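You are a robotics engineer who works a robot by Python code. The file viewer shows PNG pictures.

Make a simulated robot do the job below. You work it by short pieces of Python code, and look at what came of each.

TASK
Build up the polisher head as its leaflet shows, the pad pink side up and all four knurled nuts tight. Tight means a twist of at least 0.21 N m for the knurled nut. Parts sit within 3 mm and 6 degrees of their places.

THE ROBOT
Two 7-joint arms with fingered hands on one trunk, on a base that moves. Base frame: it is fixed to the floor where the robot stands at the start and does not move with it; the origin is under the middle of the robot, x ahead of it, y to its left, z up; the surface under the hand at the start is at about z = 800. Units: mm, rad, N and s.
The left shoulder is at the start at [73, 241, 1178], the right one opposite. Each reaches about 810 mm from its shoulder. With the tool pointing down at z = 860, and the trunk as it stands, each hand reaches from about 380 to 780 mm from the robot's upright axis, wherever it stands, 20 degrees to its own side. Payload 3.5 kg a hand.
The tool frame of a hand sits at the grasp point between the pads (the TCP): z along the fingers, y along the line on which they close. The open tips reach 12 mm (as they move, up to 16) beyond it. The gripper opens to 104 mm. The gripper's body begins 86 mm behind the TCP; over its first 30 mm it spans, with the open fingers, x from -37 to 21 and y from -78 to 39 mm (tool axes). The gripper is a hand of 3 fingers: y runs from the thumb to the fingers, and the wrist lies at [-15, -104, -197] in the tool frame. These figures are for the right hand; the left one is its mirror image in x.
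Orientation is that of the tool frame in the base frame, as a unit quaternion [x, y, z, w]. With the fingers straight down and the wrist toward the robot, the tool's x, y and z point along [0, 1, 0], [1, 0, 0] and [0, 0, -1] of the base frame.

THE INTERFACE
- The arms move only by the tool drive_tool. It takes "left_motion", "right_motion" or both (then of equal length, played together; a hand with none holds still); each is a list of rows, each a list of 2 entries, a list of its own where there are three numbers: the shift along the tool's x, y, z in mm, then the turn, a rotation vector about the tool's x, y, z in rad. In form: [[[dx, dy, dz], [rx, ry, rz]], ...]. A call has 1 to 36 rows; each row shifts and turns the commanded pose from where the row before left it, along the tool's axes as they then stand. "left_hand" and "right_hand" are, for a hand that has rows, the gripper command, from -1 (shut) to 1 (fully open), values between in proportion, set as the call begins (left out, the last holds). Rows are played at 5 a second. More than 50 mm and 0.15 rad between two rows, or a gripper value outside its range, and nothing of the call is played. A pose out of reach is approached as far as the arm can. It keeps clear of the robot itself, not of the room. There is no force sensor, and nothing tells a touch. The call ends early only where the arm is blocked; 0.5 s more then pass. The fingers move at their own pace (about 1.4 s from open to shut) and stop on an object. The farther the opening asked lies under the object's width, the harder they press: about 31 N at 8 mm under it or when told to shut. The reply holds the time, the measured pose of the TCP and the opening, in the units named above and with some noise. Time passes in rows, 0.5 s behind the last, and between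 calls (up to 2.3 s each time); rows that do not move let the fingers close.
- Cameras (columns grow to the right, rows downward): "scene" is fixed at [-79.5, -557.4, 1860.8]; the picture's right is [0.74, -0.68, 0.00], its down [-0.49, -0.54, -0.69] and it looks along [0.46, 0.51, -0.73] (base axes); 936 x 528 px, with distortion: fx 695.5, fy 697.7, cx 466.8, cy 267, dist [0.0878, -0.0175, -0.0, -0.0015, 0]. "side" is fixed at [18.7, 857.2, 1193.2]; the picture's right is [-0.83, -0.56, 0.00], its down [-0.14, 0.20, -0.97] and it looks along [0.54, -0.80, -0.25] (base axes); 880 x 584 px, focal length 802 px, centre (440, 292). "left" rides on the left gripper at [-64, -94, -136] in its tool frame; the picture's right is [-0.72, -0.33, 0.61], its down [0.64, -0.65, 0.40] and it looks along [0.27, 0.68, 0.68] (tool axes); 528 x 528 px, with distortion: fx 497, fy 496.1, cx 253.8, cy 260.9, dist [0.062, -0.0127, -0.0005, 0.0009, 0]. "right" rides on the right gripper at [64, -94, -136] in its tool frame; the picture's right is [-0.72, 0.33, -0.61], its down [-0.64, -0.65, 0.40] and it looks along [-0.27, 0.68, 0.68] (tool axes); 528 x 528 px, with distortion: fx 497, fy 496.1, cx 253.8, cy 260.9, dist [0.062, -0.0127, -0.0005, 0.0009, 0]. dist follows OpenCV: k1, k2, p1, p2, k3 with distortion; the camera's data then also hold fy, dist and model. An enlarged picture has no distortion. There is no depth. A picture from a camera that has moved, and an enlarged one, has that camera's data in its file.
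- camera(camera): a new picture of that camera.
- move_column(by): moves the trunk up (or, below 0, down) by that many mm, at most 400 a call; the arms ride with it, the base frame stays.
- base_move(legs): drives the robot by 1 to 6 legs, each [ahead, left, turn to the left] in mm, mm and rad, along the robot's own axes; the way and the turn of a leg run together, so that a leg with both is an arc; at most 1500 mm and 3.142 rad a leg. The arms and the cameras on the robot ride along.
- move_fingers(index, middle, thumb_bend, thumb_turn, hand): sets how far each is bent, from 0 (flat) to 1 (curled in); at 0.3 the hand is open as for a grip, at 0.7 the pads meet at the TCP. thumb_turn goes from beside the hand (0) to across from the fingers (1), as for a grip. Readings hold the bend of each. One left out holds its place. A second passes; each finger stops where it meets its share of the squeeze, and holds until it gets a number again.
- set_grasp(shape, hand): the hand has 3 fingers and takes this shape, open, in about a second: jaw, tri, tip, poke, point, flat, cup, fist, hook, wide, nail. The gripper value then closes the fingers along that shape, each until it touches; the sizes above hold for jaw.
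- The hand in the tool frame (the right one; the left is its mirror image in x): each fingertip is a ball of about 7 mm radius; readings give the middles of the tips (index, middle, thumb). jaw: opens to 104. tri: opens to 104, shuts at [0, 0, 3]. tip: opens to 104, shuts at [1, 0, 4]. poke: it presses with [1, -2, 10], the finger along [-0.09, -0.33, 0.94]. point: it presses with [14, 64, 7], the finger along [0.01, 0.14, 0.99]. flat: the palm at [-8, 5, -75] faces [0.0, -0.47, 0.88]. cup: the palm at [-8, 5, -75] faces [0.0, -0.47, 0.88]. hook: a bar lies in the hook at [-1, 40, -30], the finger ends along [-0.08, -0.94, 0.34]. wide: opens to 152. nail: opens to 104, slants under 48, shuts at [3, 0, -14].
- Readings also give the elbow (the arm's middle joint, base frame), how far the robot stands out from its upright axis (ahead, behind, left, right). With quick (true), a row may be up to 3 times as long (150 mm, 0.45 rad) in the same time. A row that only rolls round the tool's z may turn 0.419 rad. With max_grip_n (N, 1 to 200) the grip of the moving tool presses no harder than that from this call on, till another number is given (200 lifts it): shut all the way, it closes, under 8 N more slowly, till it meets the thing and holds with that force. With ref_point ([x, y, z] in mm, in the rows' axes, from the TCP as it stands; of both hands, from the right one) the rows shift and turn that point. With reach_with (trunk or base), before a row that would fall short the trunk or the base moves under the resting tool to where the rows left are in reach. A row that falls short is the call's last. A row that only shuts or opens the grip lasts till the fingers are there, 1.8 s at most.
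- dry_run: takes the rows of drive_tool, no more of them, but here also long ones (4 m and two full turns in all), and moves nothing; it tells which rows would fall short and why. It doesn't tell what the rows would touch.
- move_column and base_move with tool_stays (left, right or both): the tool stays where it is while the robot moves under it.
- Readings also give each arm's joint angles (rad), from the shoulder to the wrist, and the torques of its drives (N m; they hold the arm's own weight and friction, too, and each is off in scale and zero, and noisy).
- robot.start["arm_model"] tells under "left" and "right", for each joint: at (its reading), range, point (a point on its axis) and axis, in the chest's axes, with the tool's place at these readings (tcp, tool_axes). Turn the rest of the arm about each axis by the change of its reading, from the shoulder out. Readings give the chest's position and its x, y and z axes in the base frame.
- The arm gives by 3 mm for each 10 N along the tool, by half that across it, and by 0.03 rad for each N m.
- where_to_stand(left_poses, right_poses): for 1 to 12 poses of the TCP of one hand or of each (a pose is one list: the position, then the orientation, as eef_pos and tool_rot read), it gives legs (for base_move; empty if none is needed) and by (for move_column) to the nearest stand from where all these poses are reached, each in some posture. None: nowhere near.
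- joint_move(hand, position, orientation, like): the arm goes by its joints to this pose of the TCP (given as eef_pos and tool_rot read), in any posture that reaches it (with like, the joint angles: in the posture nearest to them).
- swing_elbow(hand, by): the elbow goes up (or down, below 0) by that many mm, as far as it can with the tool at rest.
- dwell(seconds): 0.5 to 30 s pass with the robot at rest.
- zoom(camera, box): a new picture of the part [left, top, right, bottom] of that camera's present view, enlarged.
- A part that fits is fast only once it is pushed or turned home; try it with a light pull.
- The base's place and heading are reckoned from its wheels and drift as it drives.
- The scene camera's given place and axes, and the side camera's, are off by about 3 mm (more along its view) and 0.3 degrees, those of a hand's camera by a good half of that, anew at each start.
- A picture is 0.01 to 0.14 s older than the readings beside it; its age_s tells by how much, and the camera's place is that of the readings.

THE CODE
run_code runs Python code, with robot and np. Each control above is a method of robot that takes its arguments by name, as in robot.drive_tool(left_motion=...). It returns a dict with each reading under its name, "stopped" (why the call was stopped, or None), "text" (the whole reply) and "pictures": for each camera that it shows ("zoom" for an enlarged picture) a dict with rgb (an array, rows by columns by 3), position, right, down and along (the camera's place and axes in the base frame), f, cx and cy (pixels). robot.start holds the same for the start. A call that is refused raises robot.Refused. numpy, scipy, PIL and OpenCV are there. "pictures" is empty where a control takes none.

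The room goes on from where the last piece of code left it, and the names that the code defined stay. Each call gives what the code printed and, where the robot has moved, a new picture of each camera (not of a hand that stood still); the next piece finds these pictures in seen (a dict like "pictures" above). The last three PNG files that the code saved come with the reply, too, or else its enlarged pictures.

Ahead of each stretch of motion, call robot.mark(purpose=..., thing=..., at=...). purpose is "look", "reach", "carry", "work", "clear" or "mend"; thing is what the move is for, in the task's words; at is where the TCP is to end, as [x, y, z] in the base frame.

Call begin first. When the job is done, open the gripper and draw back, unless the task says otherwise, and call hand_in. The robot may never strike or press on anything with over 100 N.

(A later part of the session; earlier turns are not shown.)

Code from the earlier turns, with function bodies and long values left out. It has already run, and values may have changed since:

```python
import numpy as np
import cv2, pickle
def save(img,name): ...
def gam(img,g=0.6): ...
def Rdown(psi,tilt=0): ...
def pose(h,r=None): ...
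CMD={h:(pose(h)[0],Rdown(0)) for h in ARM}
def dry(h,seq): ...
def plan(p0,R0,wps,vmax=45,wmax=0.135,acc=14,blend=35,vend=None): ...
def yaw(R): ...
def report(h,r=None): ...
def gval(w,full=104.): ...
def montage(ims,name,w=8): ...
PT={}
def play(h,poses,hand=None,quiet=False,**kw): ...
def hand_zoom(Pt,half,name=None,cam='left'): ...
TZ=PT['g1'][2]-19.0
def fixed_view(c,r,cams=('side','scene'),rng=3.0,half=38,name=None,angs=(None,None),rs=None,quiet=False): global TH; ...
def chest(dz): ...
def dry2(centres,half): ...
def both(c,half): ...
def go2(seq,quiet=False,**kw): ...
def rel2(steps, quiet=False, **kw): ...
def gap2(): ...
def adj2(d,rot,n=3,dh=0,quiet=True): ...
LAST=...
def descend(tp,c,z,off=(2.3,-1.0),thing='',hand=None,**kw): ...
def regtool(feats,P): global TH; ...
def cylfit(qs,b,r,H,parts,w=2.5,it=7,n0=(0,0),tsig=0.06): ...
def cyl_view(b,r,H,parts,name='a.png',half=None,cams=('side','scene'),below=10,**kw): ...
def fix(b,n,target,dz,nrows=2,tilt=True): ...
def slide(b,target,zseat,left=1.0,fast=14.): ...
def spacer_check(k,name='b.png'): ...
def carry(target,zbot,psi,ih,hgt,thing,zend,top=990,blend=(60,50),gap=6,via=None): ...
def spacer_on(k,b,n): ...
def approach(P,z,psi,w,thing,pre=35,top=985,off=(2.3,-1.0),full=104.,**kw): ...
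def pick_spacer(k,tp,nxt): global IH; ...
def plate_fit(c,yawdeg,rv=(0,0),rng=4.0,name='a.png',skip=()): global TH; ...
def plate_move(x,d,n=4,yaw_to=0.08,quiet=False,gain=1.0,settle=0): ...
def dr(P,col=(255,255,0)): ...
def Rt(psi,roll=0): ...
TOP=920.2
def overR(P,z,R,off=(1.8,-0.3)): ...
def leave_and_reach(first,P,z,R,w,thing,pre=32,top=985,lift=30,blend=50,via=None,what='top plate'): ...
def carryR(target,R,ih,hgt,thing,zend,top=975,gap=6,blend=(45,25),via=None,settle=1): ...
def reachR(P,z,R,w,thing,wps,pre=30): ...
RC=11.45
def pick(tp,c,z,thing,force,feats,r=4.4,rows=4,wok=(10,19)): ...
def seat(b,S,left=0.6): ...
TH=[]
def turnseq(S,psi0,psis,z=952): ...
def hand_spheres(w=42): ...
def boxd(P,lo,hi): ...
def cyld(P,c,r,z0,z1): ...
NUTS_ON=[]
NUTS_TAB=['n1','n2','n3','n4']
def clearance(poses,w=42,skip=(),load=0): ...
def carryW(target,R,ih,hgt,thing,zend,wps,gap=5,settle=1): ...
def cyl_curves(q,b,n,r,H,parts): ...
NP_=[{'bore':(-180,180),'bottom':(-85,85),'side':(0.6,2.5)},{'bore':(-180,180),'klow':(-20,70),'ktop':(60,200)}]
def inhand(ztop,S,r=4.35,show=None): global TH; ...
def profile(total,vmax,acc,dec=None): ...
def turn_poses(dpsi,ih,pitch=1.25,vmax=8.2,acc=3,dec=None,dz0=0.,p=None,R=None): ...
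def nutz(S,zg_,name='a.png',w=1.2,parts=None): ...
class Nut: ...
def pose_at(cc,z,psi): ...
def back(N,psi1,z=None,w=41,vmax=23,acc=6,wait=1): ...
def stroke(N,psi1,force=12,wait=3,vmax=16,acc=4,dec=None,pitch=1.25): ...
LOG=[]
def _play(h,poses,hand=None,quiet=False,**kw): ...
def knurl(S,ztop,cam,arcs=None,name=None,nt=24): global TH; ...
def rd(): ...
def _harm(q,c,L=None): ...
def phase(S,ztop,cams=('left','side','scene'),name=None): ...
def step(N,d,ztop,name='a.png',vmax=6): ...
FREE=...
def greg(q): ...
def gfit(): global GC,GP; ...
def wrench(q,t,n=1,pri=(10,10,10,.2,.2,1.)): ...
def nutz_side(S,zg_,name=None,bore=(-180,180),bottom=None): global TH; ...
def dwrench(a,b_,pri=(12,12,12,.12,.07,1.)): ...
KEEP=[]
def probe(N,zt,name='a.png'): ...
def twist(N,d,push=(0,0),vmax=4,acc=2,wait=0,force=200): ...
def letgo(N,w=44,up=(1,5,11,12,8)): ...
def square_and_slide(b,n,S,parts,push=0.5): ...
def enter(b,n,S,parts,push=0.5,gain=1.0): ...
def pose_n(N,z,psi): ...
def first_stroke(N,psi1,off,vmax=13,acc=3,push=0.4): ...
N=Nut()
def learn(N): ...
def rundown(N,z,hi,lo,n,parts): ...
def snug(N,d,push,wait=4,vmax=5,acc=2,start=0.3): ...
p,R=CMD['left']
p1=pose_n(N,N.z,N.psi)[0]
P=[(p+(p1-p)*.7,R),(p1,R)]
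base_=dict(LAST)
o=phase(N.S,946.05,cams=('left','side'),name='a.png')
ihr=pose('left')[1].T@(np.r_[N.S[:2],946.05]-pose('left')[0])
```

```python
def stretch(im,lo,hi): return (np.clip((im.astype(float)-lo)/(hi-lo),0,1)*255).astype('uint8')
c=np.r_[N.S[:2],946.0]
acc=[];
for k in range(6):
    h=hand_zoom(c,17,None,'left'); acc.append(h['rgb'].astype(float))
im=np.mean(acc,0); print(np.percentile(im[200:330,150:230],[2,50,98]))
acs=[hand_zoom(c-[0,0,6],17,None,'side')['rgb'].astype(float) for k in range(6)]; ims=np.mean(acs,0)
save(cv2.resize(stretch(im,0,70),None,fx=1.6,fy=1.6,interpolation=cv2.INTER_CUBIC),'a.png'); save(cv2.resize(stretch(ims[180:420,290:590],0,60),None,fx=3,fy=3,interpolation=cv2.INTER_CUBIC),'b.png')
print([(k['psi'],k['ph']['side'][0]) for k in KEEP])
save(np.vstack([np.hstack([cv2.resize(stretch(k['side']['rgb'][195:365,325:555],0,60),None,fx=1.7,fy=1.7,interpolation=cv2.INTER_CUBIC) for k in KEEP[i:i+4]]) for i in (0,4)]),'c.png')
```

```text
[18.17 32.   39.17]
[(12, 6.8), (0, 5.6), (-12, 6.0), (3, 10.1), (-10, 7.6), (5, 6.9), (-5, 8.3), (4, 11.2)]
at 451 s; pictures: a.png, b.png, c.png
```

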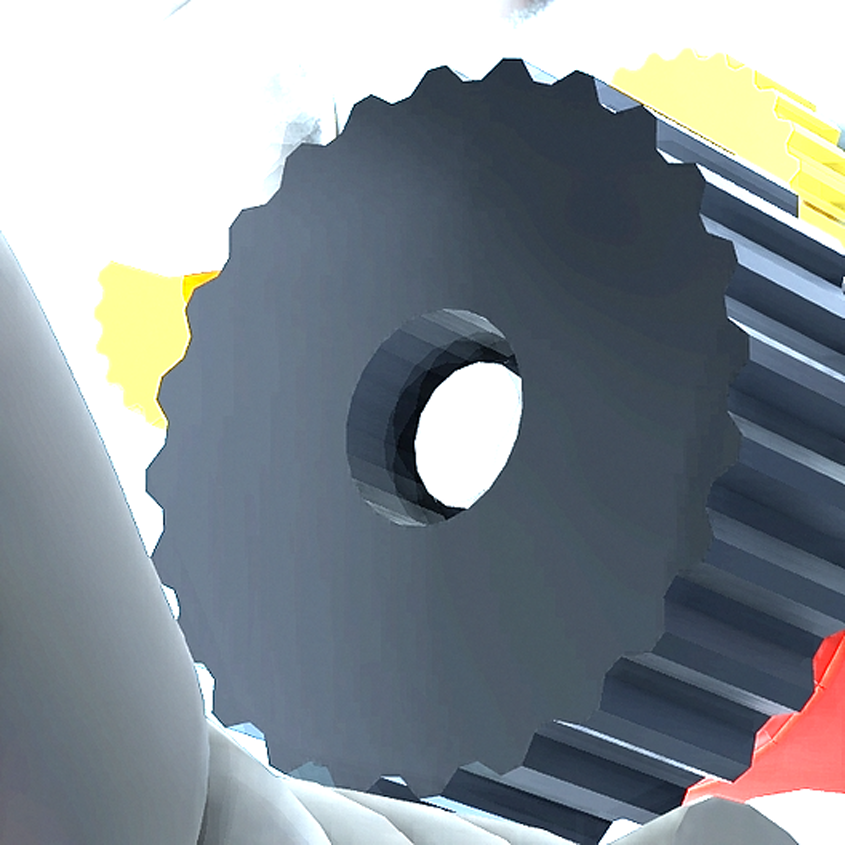

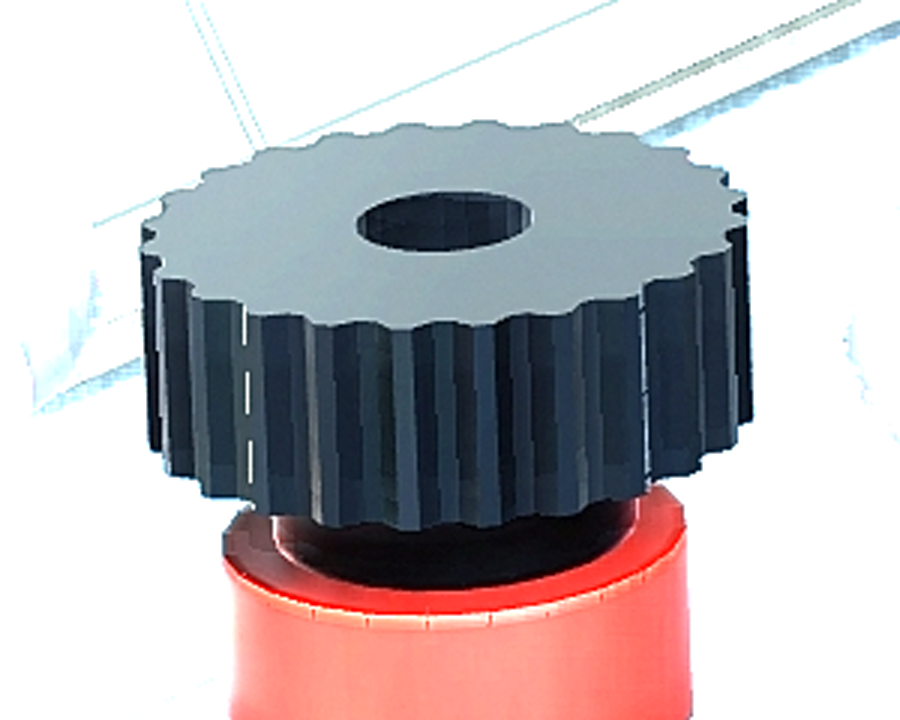

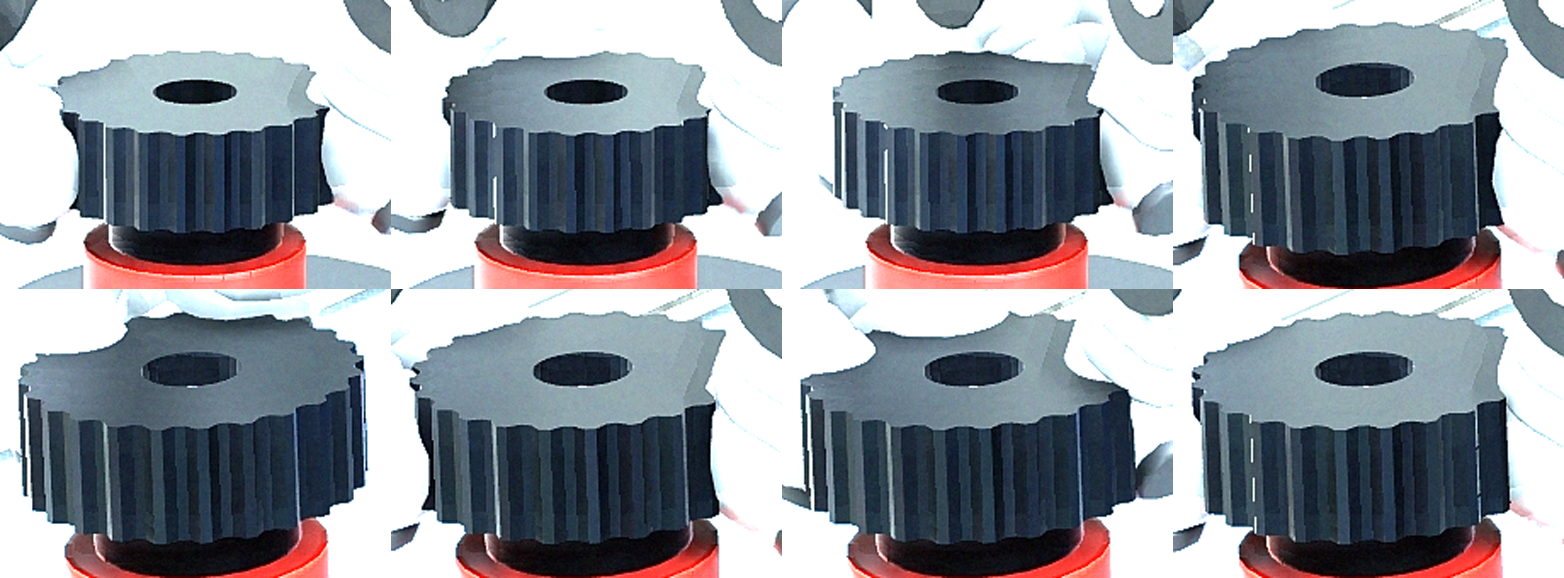

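```python
def mini(N,d,force,wait=0,zt=945.87):
    P=[pose_n(N,N.z,N.psi)]*wait+[pose_n(N,N.z,N.psi-d*t) for t in (0.3,0.75,1)]
    robot.mark(purpose='work',thing='knurled nut',at=P[-1][0].tolist()); play('left',P,hand=-1,max_grip_n=force,quiet=True); N.psi-=d; N.turned+=d
    o=phase(N.S,zt,cams=('left','side')); print(N.psi,o,LAST['left_fingertips']); w=wrench(LAST['left_joint angles'],LAST['left_joint torques'],pri=(12,12,12,.12,.07,1.)); nutz_side(N.S,zt-16)
    KEEP.append(dict(psi=N.psi,side=hand_zoom(np.r_[N.S[:2],938],22,'b.png','side'),left=hand_zoom(np.r_[N.S[:2],942],34,'c.png','left'),r=LOG[-1],ph=o)); return o,w
N.err={-20:(0.2,0.0,-1.0),30:(0.2,0.0,-1.1)}
o,w=mini(N,6,18,wait=4)
for k in range(2):
    if abs(w[0])<5: o,w=mini(N,6,18)
```

```text
24 {'ih': [2.4, -0.1, -2.0], 'left': (11.3, 0.125), 'side': (11.3, 0.126)} [[-5.7, 16.5, 4.1], [11.1, 16.9, 4.1], [-0.4, -18.1, 1.9]]
   on the nut (tool axes): F [-0.7 -1.1 -0. ] M [ 0.05 -0.02  0.03] +- 0.05  r [-0.14 -0.09 -0.03  0.44  0.25  0.24 -0.  ]
gap -0.327 res 0.07
18 {'ih': [1.3, -0.6, -2.7], 'left': (11.2, 0.114), 'side': (10.9, 0.137)} [[-5.7, 16.5, 4.1], [10.3, 16.2, 3.8], [-2.9, -18.5, 1.8]]
   on the nut (tool axes): F [-1.  -1.5 -0.2] M [ 0.04 -0.02  0.06] +- 0.05  r [-0.64 -0.12  0.08  0.68  0.29  0.3  -0.01]
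gap -0.328 res 0.06
12 {'ih': [2.3, 0.0, -2.0], 'left': (8.6, 0.11), 'side': (8.5, 0.129)} [[-5.7, 16.5, 4.1], [10.3, 16.2, 3.8], [-2.6, -16.6, 1.3]]
   on the nut (tool axes): F [ 1.5 -2.  -0.4] M [ 0.02 -0.03  0.19] +- 0.05  r [-0.61  1.18 -0.71  0.07  0.17 -0.2  -0.21]
gap -0.337 res 0.07
at 456 s; pictures: scene, left, side, b.png, c.png
```

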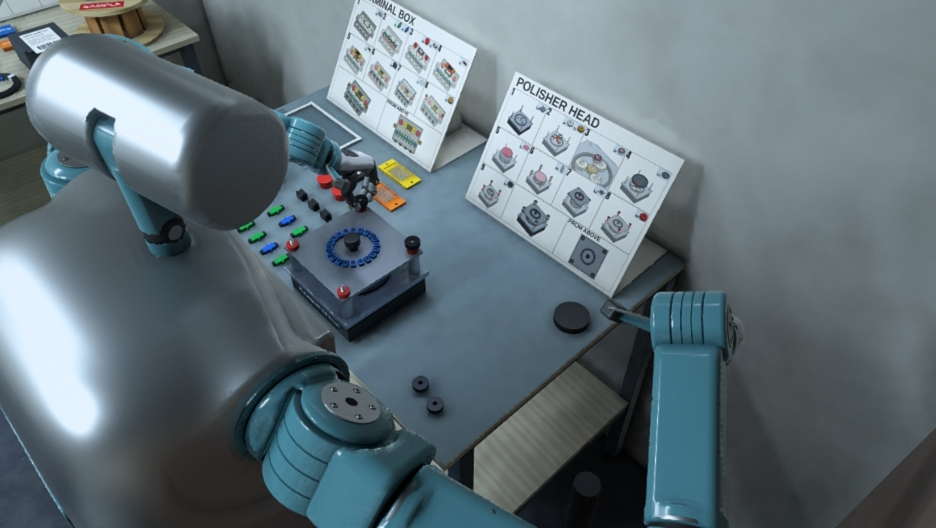

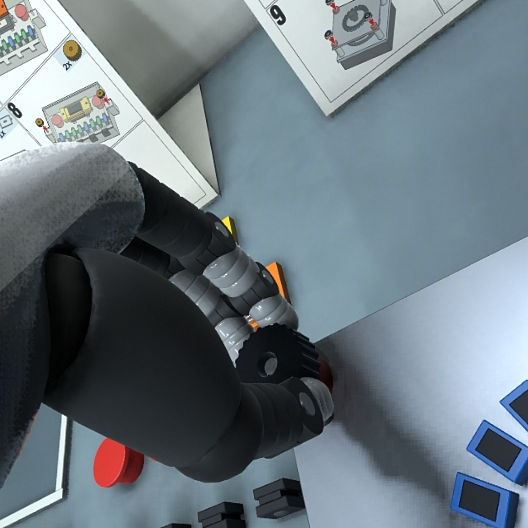

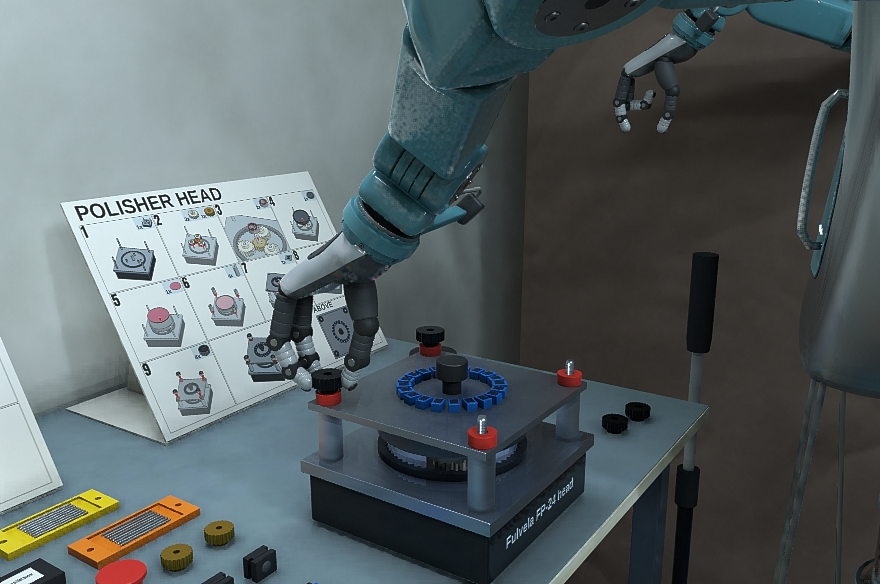

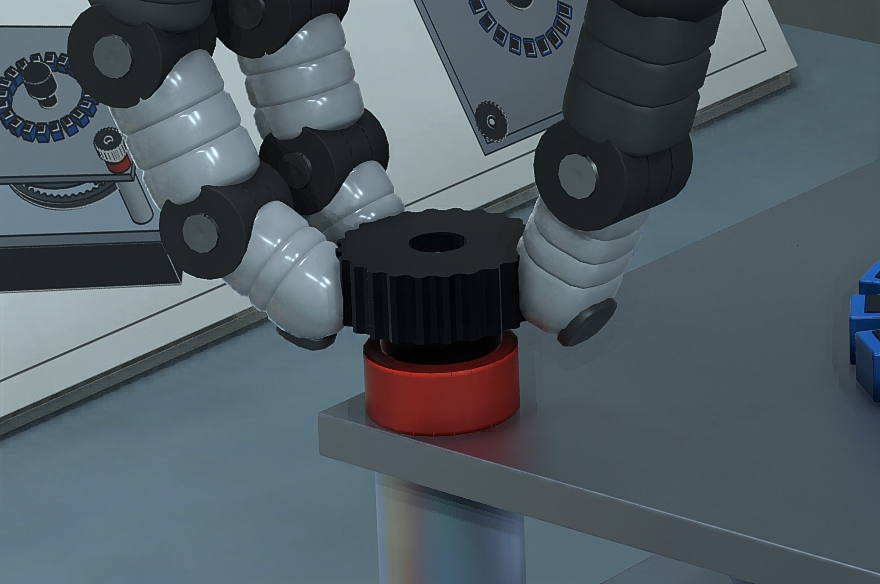

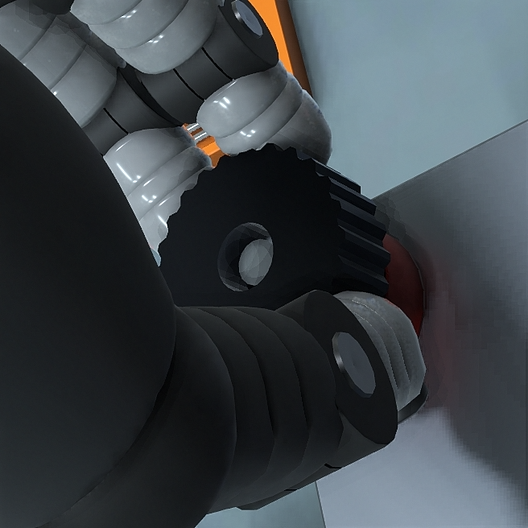

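```python
for k in range(2):
    if abs(w[0])<5 and (k==0 or w[5]>0.17): o,w=mini(N,6,18)
```

```text
6 {'ih': [5.3, 0.8, -0.9], 'left': (5.2, 0.067), 'side': (5.2, 0.061)} [[-6.6, 9.3, 3.3], [10.4, 14.0, 4.3], [1.8, -14.3, 1.8]]
   on the nut (tool axes): F [5.1 1.5 0.9] M [-0.06  0.02  0.03] +- 0.05  r [-0.74  2.17 -0.47 -2.03 -0.6  -1.08 -0.21]
gap -0.319 res 0.07
at 457 s; pictures: scene, left, side, b.png, c.png
```

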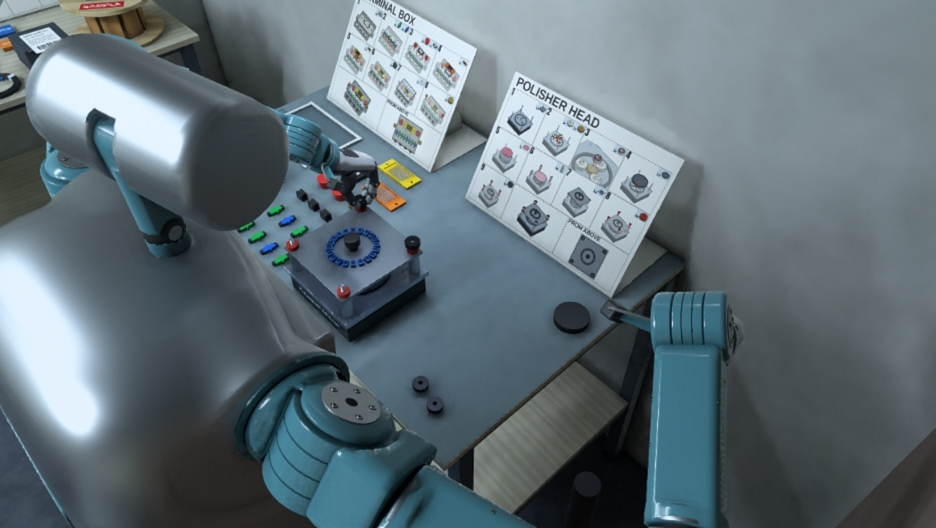

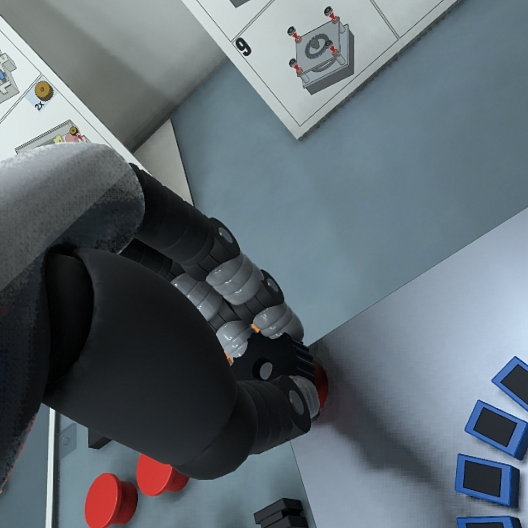

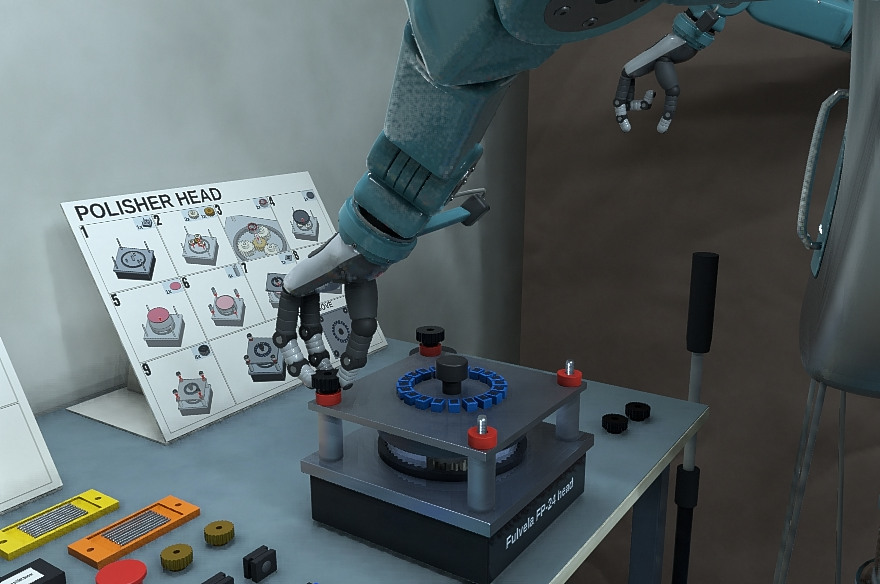

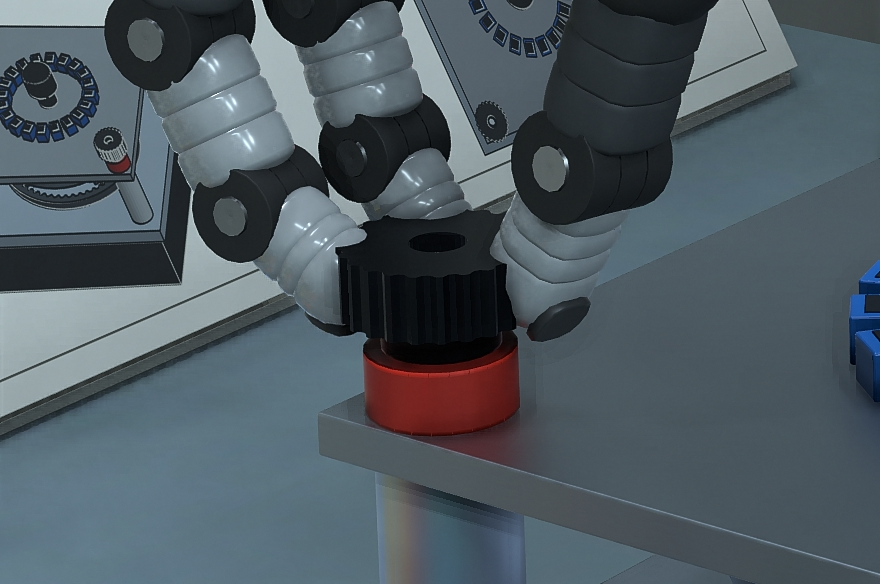

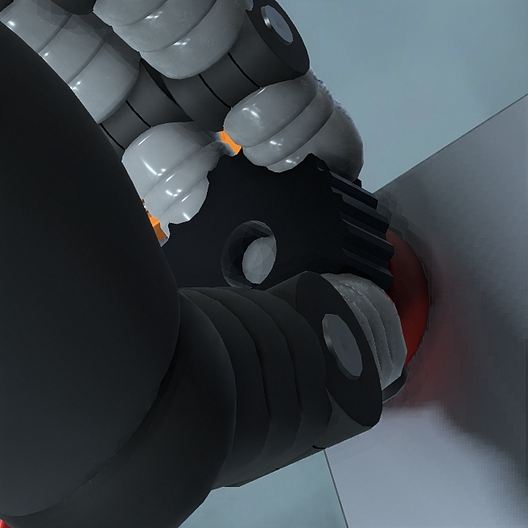

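```python
r=robot.dwell(seconds=0.6); LAST=r; LOG.append({**{k:v for k,v in r.items() if k not in('pictures','text')},'cmd':CMD['left'],'hand':None}); report('left'); print(r['left_bend'])
print(phase(N.S,945.87,cams=('left','side'),name='a.png')); wrench(LAST['left_joint angles'],LAST['left_joint torques'],pri=(12,12,12,.12,.07,1.)); nutz_side(N.S,929.87)
for l in LOG[-14:]: print(round(yaw(l['cmd'][1])),l['hand'],l['left_gripper_width'],l['left_bend'],l['left_fingertips'])
hand_zoom(np.r_[N.S[:2],938],22,'b.png','side'); hand_zoom(np.r_[N.S[:2],938],22,'c.png','scene')
```

```text
left t 457.3 pos [478.3 346.1 944.5] err [-0.83 -4.21 -0.45] yaw 5.6 roterr(mrad) [ 1.5 -1.3 -7.1] w 13.1 stopped None
   q [1.567, 1.185, -2.004, 1.932, 0.642, -0.815, 1.321] tq [10.1, 3.3, 2.51, -1.73, -0.87, -0.82, -0.13] tips [[-6.9, 8.9, 2.1], [10.4, 14.0, 4.3], [-2.9, -11.7, 1.7]] chest [24.0, -0.9, 1291.5]
[0.71, 0.64, 0.64, 1.0]
{'ih': [4.2, -1.0, -2.8], 'left': (3.3, 0.055), 'side': (6.4, 0.093)}
   on the nut (tool axes): F [ 5.6 -0.5 -1.1] M [-0.02 -0.02  0.04] +- 0.05  r [ 0.07  3.22 -0.6  -2.   -0.4  -1.13 -0.22]
gap -0.34 res 0.07
138 -0.21153846153846156 40.8 [0.55, 0.54, 0.54, 1.0] [[-6.4, 27.6, 3.9], [10.6, 27.9, 3.4], [0.6, -28.8, 2.2]]
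3 -1 18.2 [0.64, 0.64, 0.62, 1.0] [[-5.5, 15.3, 2.9], [10.7, 15.4, 3.9], [-3.6, -15.5, 1.7]]
-10 -1 7.1 [0.7, 0.7, 0.73, 0.99] [[-6.0, 7.9, 2.1], [9.3, 8.4, 3.6], [-8.5, 6.8, -5.7]]
25 -0.17307692307692313 44.6 [0.54, 0.53, 0.52, 1.0] [[-6.2, 27.7, 4.9], [11.4, 29.7, 4.0], [0.2, -30.1, 3.5]]
5 -1 18.3 [0.63, 0.65, 0.62, 0.99] [[-5.6, 15.8, 3.5], [11.4, 16.4, 3.0], [-4.6, -17.5, 1.8]]
-5 -1 13.6 [0.69, 0.67, 0.65, 0.99] [[-1.7, 11.2, 1.9], [12.8, 11.6, 3.4], [-5.8, -9.4, 0.3]]
25 -0.21153846153846156 41.4 [0.54, 0.54, 0.53, 1.0] [[-7.0, 28.2, 4.5], [11.2, 26.6, 4.7], [-0.2, -27.3, 2.2]]
4 -1 16.2 [0.63, 0.65, 0.61, 0.98] [[-0.4, 15.4, 2.8], [11.6, 13.0, 2.5], [-6.6, -17.0, 2.0]]
30 -0.2692307692307693 39.0 [0.55, 0.55, 0.54, 1.0] [[-5.4, 27.2, 3.9], [11.9, 26.1, 3.9], [-0.1, -27.1, 2.1]]
24 -1 20.7 [0.64, 0.63, 0.61, 1.0] [[-5.7, 16.5, 4.1], [11.1, 16.9, 4.1], [-0.4, -18.1, 1.9]]
18 -1 20.1 [0.64, 0.63, 0.61, 1.0] [[-5.7, 16.5, 4.1], [10.3, 16.2, 3.8], [-2.9, -18.5, 1.8]]
12 -1 19.9 [0.64, 0.63, 0.61, 1.0] [[-5.7, 16.5, 4.1], [10.3, 16.2, 3.8], [-2.6, -16.6, 1.3]]
6 -1 15.5 [0.7, 0.65, 0.63, 1.0] [[-6.6, 9.3, 3.3], [10.4, 14.0, 4.3], [1.8, -14.3, 1.8]]
6 None 13.1 [0.71, 0.64, 0.64, 1.0] [[-6.9, 8.9, 2.1], [10.4, 14.0, 4.3], [-2.9, -11.7, 1.7]]
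at 457 s; pictures: scene, side, a.png, b.png, c.png
```

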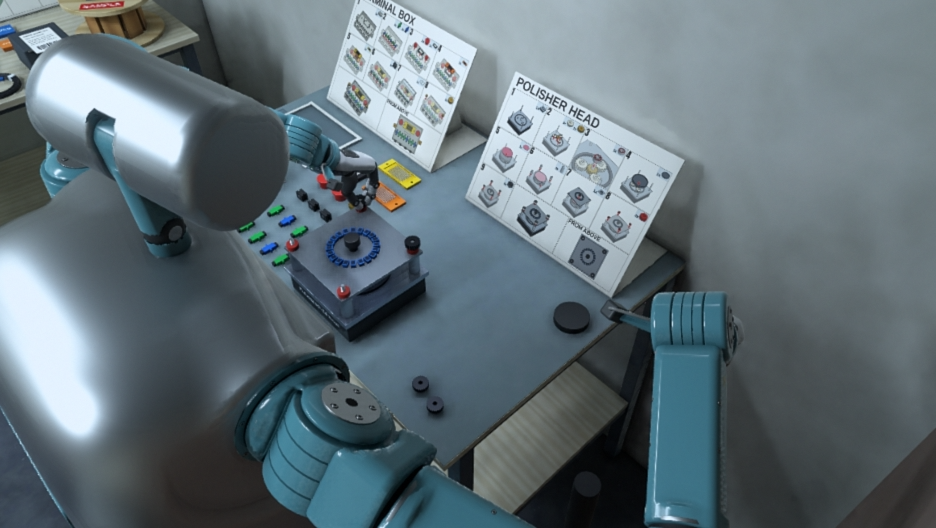

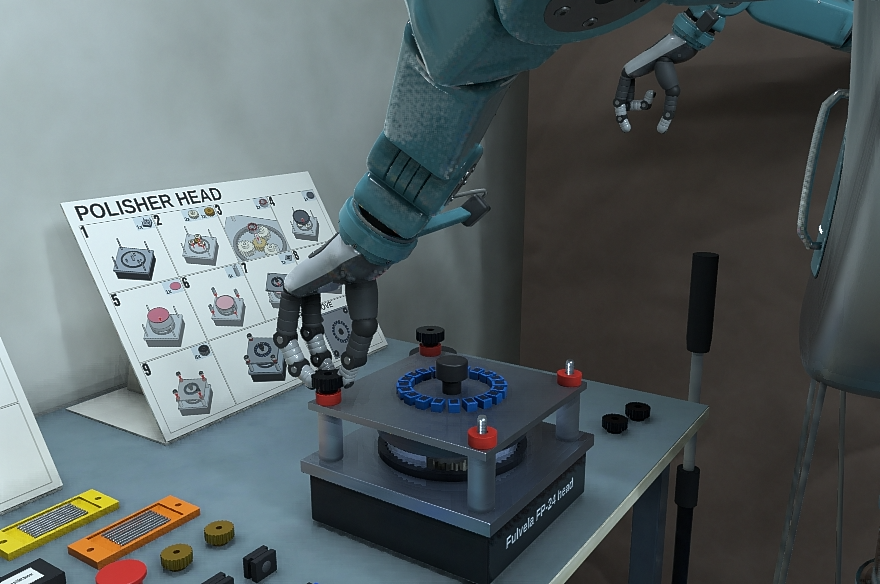

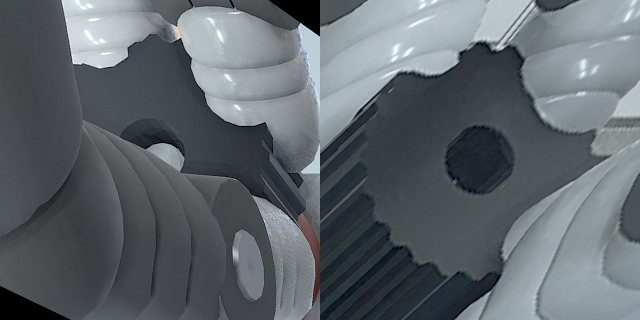

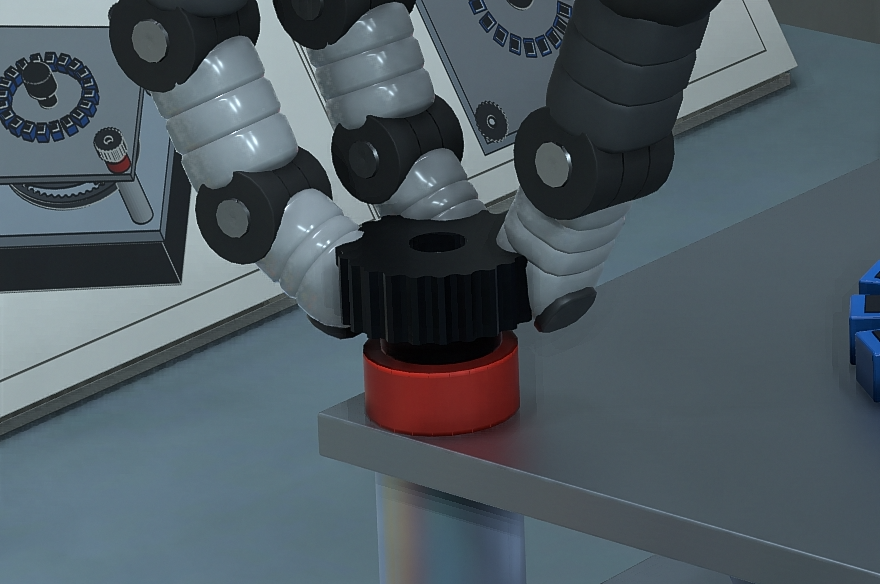

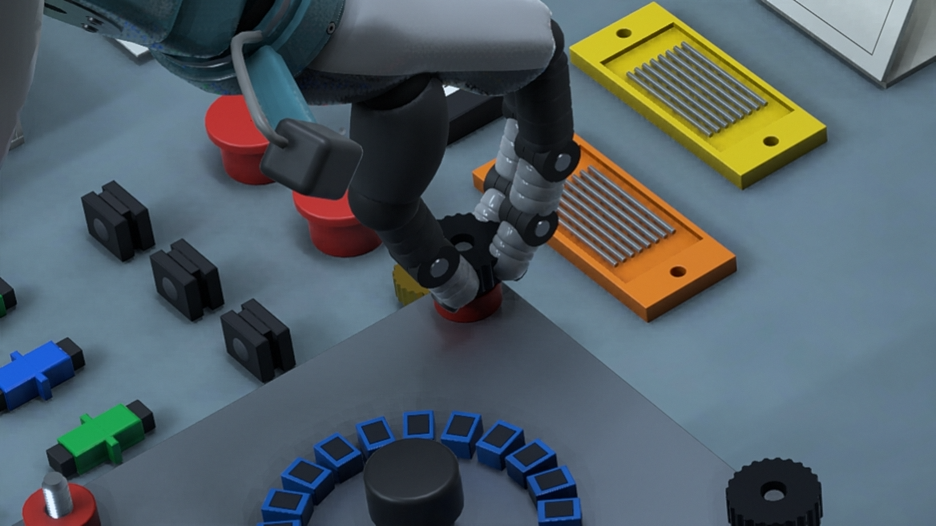

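```python
p,R=CMD['left']; robot.mark(purpose='work',thing='knurled nut',at=pose_n(N,N.z,30)[0].tolist())
play('left',[(p,R),(p,R)]+[pose_n(N,N.z,ps) for ps in (11,18,25,29,30)],hand=gval(38)); N.psi=30; base_=dict(LAST)
o=phase(N.S,946.05,cams=('left','side'),name='a.png'); print(o); nutz_side(N.S,930.03)
print('first nut',phase(PT['sFR'],946.05,cams=('side',))); nutz_side(PT['sFR'],930.03)
a=hand_zoom(np.r_[N.S[:2],930],22,None,'side')['rgb'][60:520,240:640]; b_=hand_zoom(np.r_[PT['sFR'][:2],930],22,None,'side')['rgb'][60:520,240:640]; save(gam(np.hstack([a,b_]),.7),'b.png')
xq3,_=plate_fit(np.array([399.5,272.3,920.25]),-0.19,name='c.png') if False else (None,None)
```

```text
left t 460.2 pos [478.7 349.9 944. ] err [-1.18 -0.79 -1.  ] yaw 30.3 roterr(mrad) [-1.  -1.7  4.4] w 39.0 stopped None
   q [1.529, 1.084, -1.953, 1.946, 0.62, -1.166, 1.751] tq [10.36, 0.18, 2.99, 0.42, -0.55, 0.02, 0.07] tips [[-5.6, 26.0, 4.0], [11.7, 24.8, 3.8], [0.3, -27.0, 2.7]] chest [24.0, -0.2, 1291.4]
{'ih': [1.1, 0.5, -3.3], 'left': (6.0, 0.187), 'side': (6.2, 0.167)}
gap -0.201 res 0.06
first nut {'side': (7.4, 0.154)}
gap -0.173 res 0.08
at 460 s; pictures: scene, left, side, a.png, b.png
```

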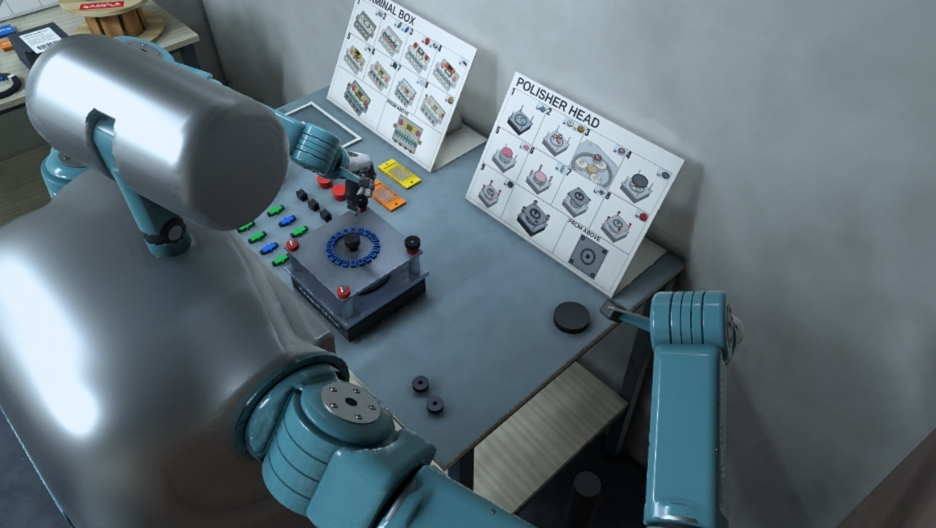

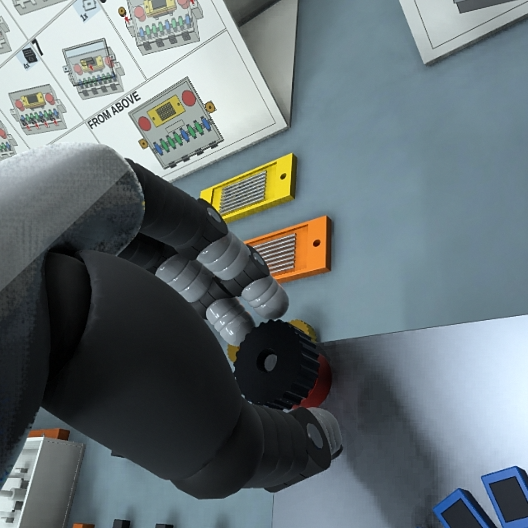

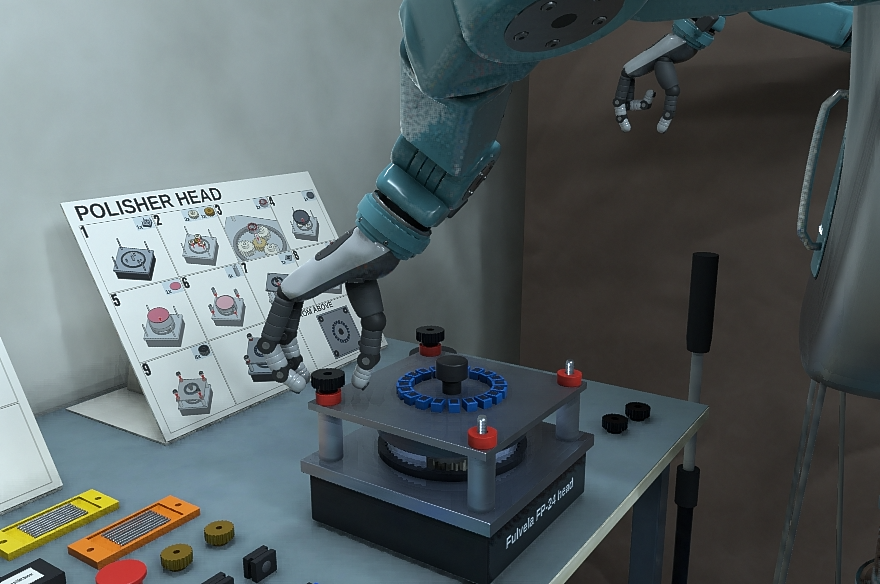

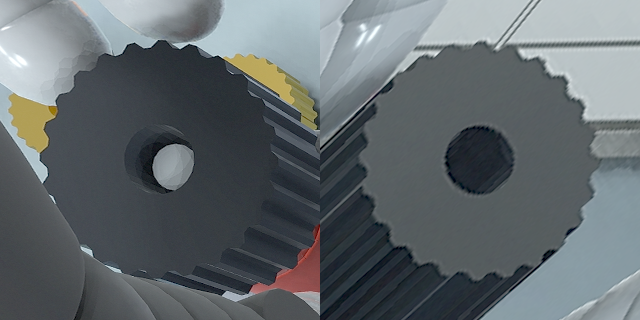

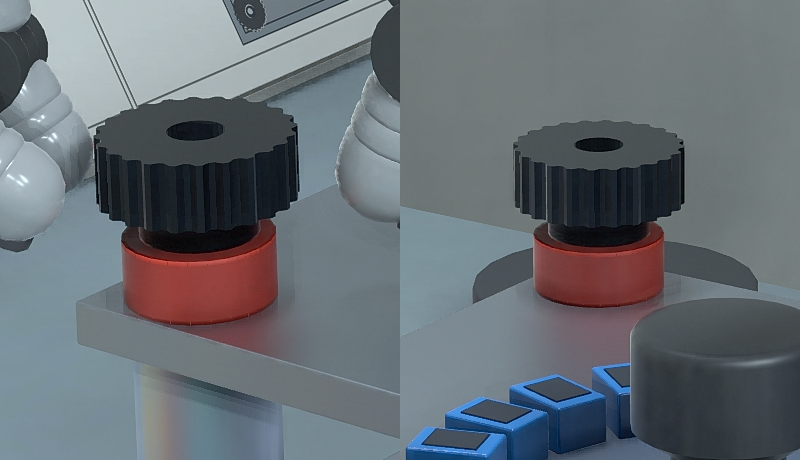

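```python
for zt in (946.0,946.04,946.08): print(zt,phase(PT['sFR'],zt,cams=('side','scene'),name='a.png'))
print(nutz(PT['sFR'],930.04,'b.png'))
print(nutz(PT['sFL'],930.1,None))
for k in ('sFR','sFL','sNL','sNR'):
    b2,n2=cyl_view(np.r_[PT[k][:2],TOP],RC,10,[{'top':(-100,100),'bottom':(-70,70),'side':(2,8)}]*2,None,w=1.0,half=25,tsig=0.005); print(k,b2-np.r_[PT[k][:2],TOP])
for k in ('sNL','sNR'):
    c_,e_=fixed_view(PT[k],2.9,rng=1.5,half=15,quiet=True); print(k,c_-PT[k],e_)
```

```text
946.0 {'side': (7.5, 0.151), 'scene': (8.2, 0.072)}
946.04 {'side': (7.4, 0.153), 'scene': (8.2, 0.07)}
946.08 {'side': (7.3, 0.156), 'scene': (8.2, 0.071)}
bottom [479.22 192.47 930.04] tilt deg [ 0.4 -0.2] res 0.04
nut off [0.06 0.09] gap -0.16
930.0359103086587
bottom [478.72 352.56 930.13] tilt deg [ 0.2 -0.1] res 0.05
nut off [-0.1   0.29] gap -0.07
930.1300062071379
bottom [479.11 192.92 920.28] tilt deg [-0.4  0.8] res 0.03
sFR [-0.06  0.55  0.08]
bottom [479.73 351.55 920.5 ] tilt deg [-3.   4.1] res 0.07
sFL [ 0.91 -0.72  0.3 ]
bottom [318.51 352.26 920.36] tilt deg [-0.2  0.3] res 0.04
sNL [-0.23  0.22  0.16]
bottom [319.59 192.06 920.36] tilt deg [-0.9  0.7] res 0.04
sNR [ 0.5  -0.09  0.16]
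sNL [ 0.45  0.77 -0.86] [0.18 0.18]
sNR [ 0.86 -0.34 -2.18] [0.37 0.37]
at 460 s; pictures: a.png, b.png
```

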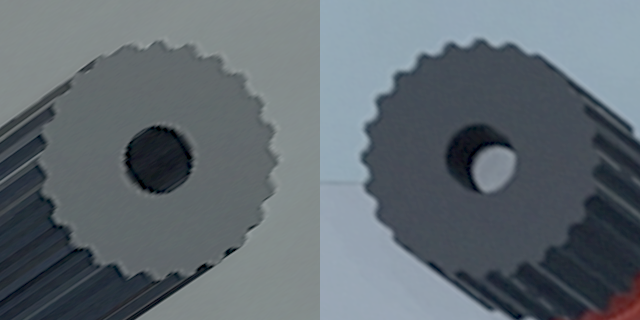

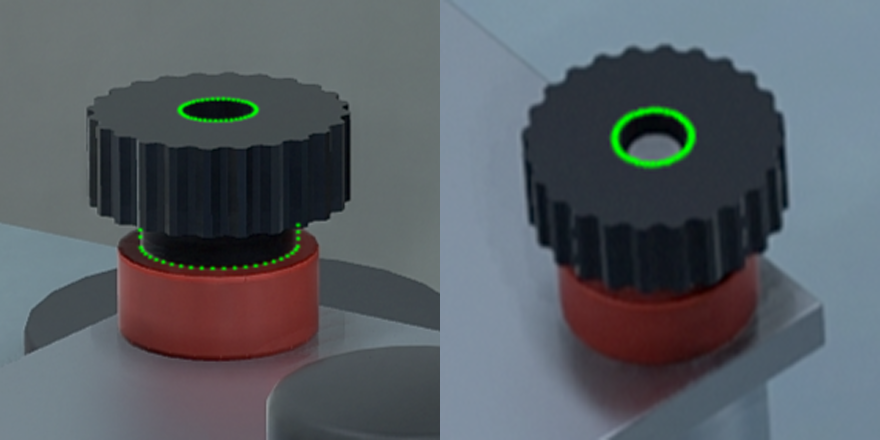

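```python
N2=N; NUTS_ON.append('sFL'); FREE.append((LAST['left_joint angles'],LAST['left_joint torques']))
zn=TZ+13.8; R=Rdown(-12); q=overR(PT['n3'],zn,R); p,R0=CMD['left']
wps=[((p[0],p[1],990),R0,22),((430,150,992),Rdown(5),50),((q[0]+8,q[1]+10,905),R,40),((q[0],q[1],868),R,20),(q+[0,0,28],R)]
P=plan(p,R0,wps,vend=7,acc=10); cl=clearance([CMD['left']]+P+[(q,R)],skip=('n3',),w=38); print(len(P),cl); t=dry('left',P+[(q,R)])['text']; print(t[:200])
for x in P[:6]: print(x[0].round(1))
assert cl[0][1][0]>1 and cl[1][1][0]>8 and 'short' not in t
robot.mark(purpose='reach',thing='knurled nut',at=q.tolist()); play('left',P,hand=gval(42))
tp=regtool({'n3':(PT['n3'],4.3,1),'n4':(PT['n4'],4.3,1)},PT['n3']); print(tp,tp-CMD['left'][0]); montage(TH,'a.png',4)
print('second nut',phase(PT['sFL'],946.05,cams=('side','scene')),'first',phase(PT['sFR'],946.04,cams=('side','scene')))
```

```text
16 [('sFL', (1.9, [480.0, 351.0, 945.0])), ('top', (12.8, [480.0, 351.0, 945.0])), ('n4', (26.0, [340.0, 12.0, 820.0])), ('ring', (27.8, [480.0, 351.0, 945.0]))]
every row is in reach
left fingertips at the last pose, as now bent (base frame): [[364.0, 1.0, 806.0], [367.0, 18.0, 806.0], [313.0, 18.0, 807.0]]
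[479.9 350.7 954.5]
[479.8 350.3 973.2]
[476.7 337.8 989. ]
[467.7 301.8 990.5]
[457.4 260.2 990.9]
[447.  218.6 991.3]
left t 463.9 pos [339.   12.1 838.6] err [-1.3   0.01 -2.4 ] yaw -11.9 roterr(mrad) [1.9 4.1 2.5] w 42.1 stopped None
   q [1.22, 0.253, -2.101, 1.953, 0.264, -1.37, 1.923] tq [9.78, -0.85, 2.1, 1.45, -0.69, 0.01, 0.12] tips [[-5.9, 27.9, 3.4], [11.3, 28.2, 4.5], [0.2, -28.9, 2.9]] chest [24.5, -0.1, 1291.2]
register [-0.13 -0.61 -0.54] [('n3', 0.18, 0.1), ('n4', 0.09, 0.1)]
[339.76  12.59 839.72] [-0.54  0.5  -1.28]
second nut {'side': (6.2, 0.169), 'scene': (6.4, 0.062)} first {'side': (7.4, 0.154), 'scene': (8.2, 0.071)}
at 464 s; pictures: scene, left, side, a.png
```

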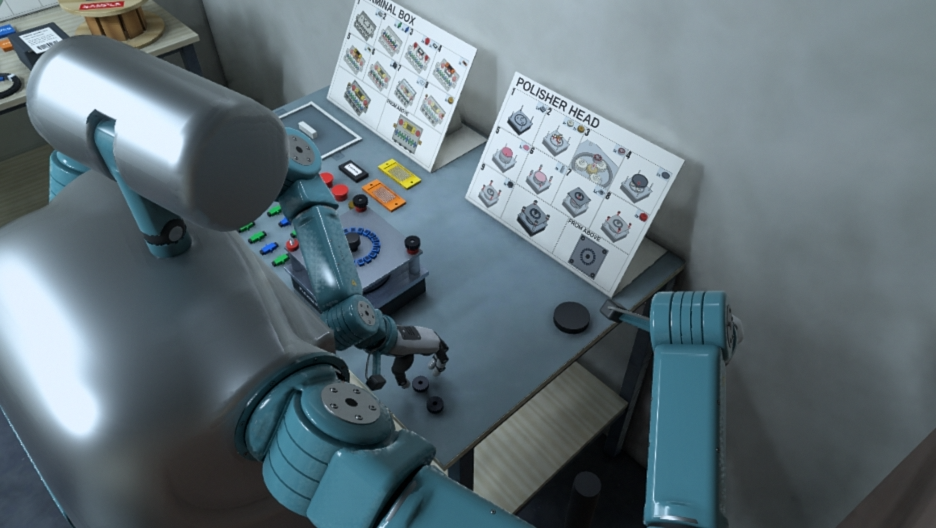

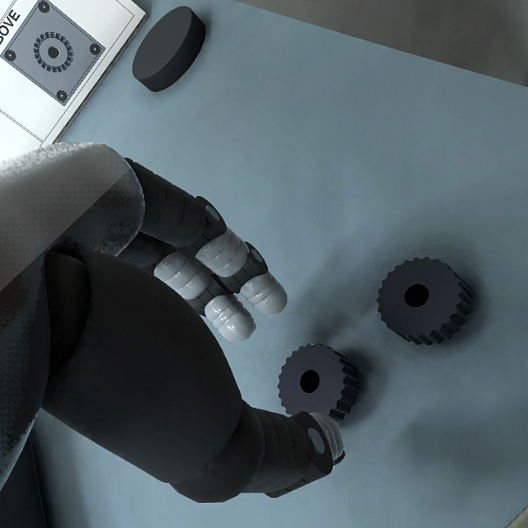

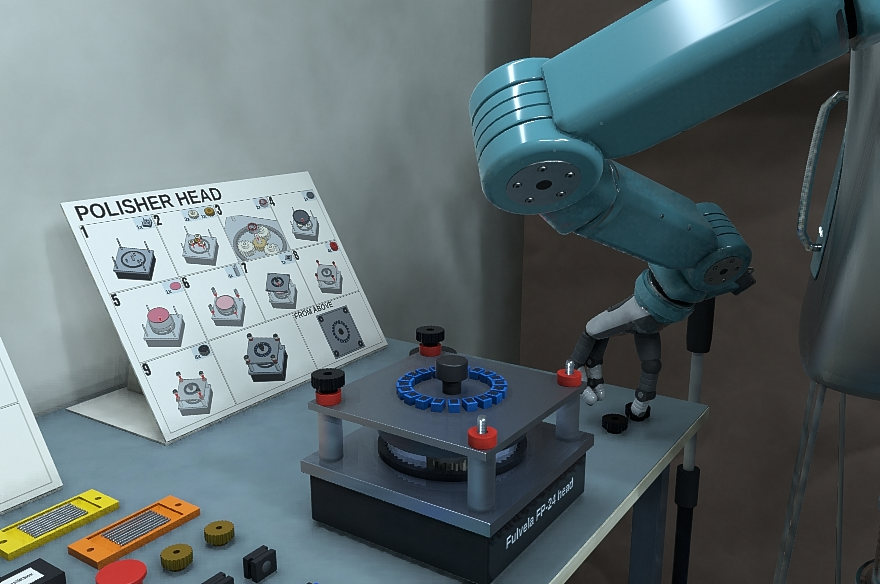

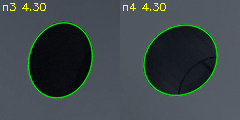

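```python
IH=pick(tp,PT['n3'],TZ+13.8,'knurled nut',9,{'n4':(PT['n4'],4.3,1)},r=4.3,wok=(16,28)); NUTS_TAB.remove('n3')
p,R0=CMD['left']
ct=carryW(PT['sNL'],Rdown(-15),IH,16,'knurled nut',945,[((p[0],p[1],865),R0,30),((395,130,983),Rdown(-25),50),((372,270,983),Rdown(-25),35)],gap=4.5)
c,e=fixed_view(ct,4.35,rng=4,half=25,name='b.png')
b,n=cyl_view(c-[0,0,16],9.0,16,NP_,'a.png',w=1.0,half=24); print(b-PT['sNL'], b+n*16-c)
```

```text
descend by [  0.54  -0.5  -26.72]
left t 466.4 pos [340.2  11.8 812. ] err [-0.1  -0.29 -1.  ] yaw -11.9 roterr(mrad) [1.9 4.1 2.5] w 22.4 stopped None
   q [1.175, 0.232, -2.133, 1.864, 0.22, -1.316, 1.943] tq [10.08, -1.03, 2.25, 1.69, -0.56, -0.14, 0.08] tips [[-5.6, 18.3, 4.0], [11.0, 17.1, 4.1], [0.0, -18.8, 3.0]] chest [24.4, -0.1, 1291.5]
register [0.41 1.34 0.24] [('n4', 0.13, 0.09)]
held [342.14  13.76 815.25] 4.36 0.03 tool [340.38  11.97 812.73] err [ 0.08 -0.12 -0.26] inhand [ 2.12  1.35 -2.52]
16 [('sNL', (3.6, [317.0, 350.0, 961.0])), ('knob', (18.5, [364.0, 276.0, 981.0])), ('n4', (20.4, [340.0, 12.0, 813.0])), ('top', (26.8, [317.0, 350.0, 961.0]))]
left t 470.0 pos [316.8 349.8 960.4] err [-0.09 -0.55 -0.94] yaw -15.3 roterr(mrad) [ 2.8 -0.4 -4.8] w 21.5 stopped None
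   q [1.688, 1.761, -2.192, 2.393, 0.672, -0.654, 0.738] tq [3.05, -0.78, 2.53, 1.52, -0.17, 0.52, 0.11] tips [[-5.6, 18.3, 4.0], [11.0, 17.1, 4.1], [0.0, -18.8, 3.0]] chest [24.6, -0.0, 1291.1]
part [318.55 351.9  963.98] res [0.09 0.09]
bottom [318.34 351.97 948.  ] tilt deg [0.8 0. ] res 0.05
[-0.4  -0.08  4.64] [0.01 0.08 0.02]
at 470 s; pictures: scene, left, side, c.png, b.png, a.png
```

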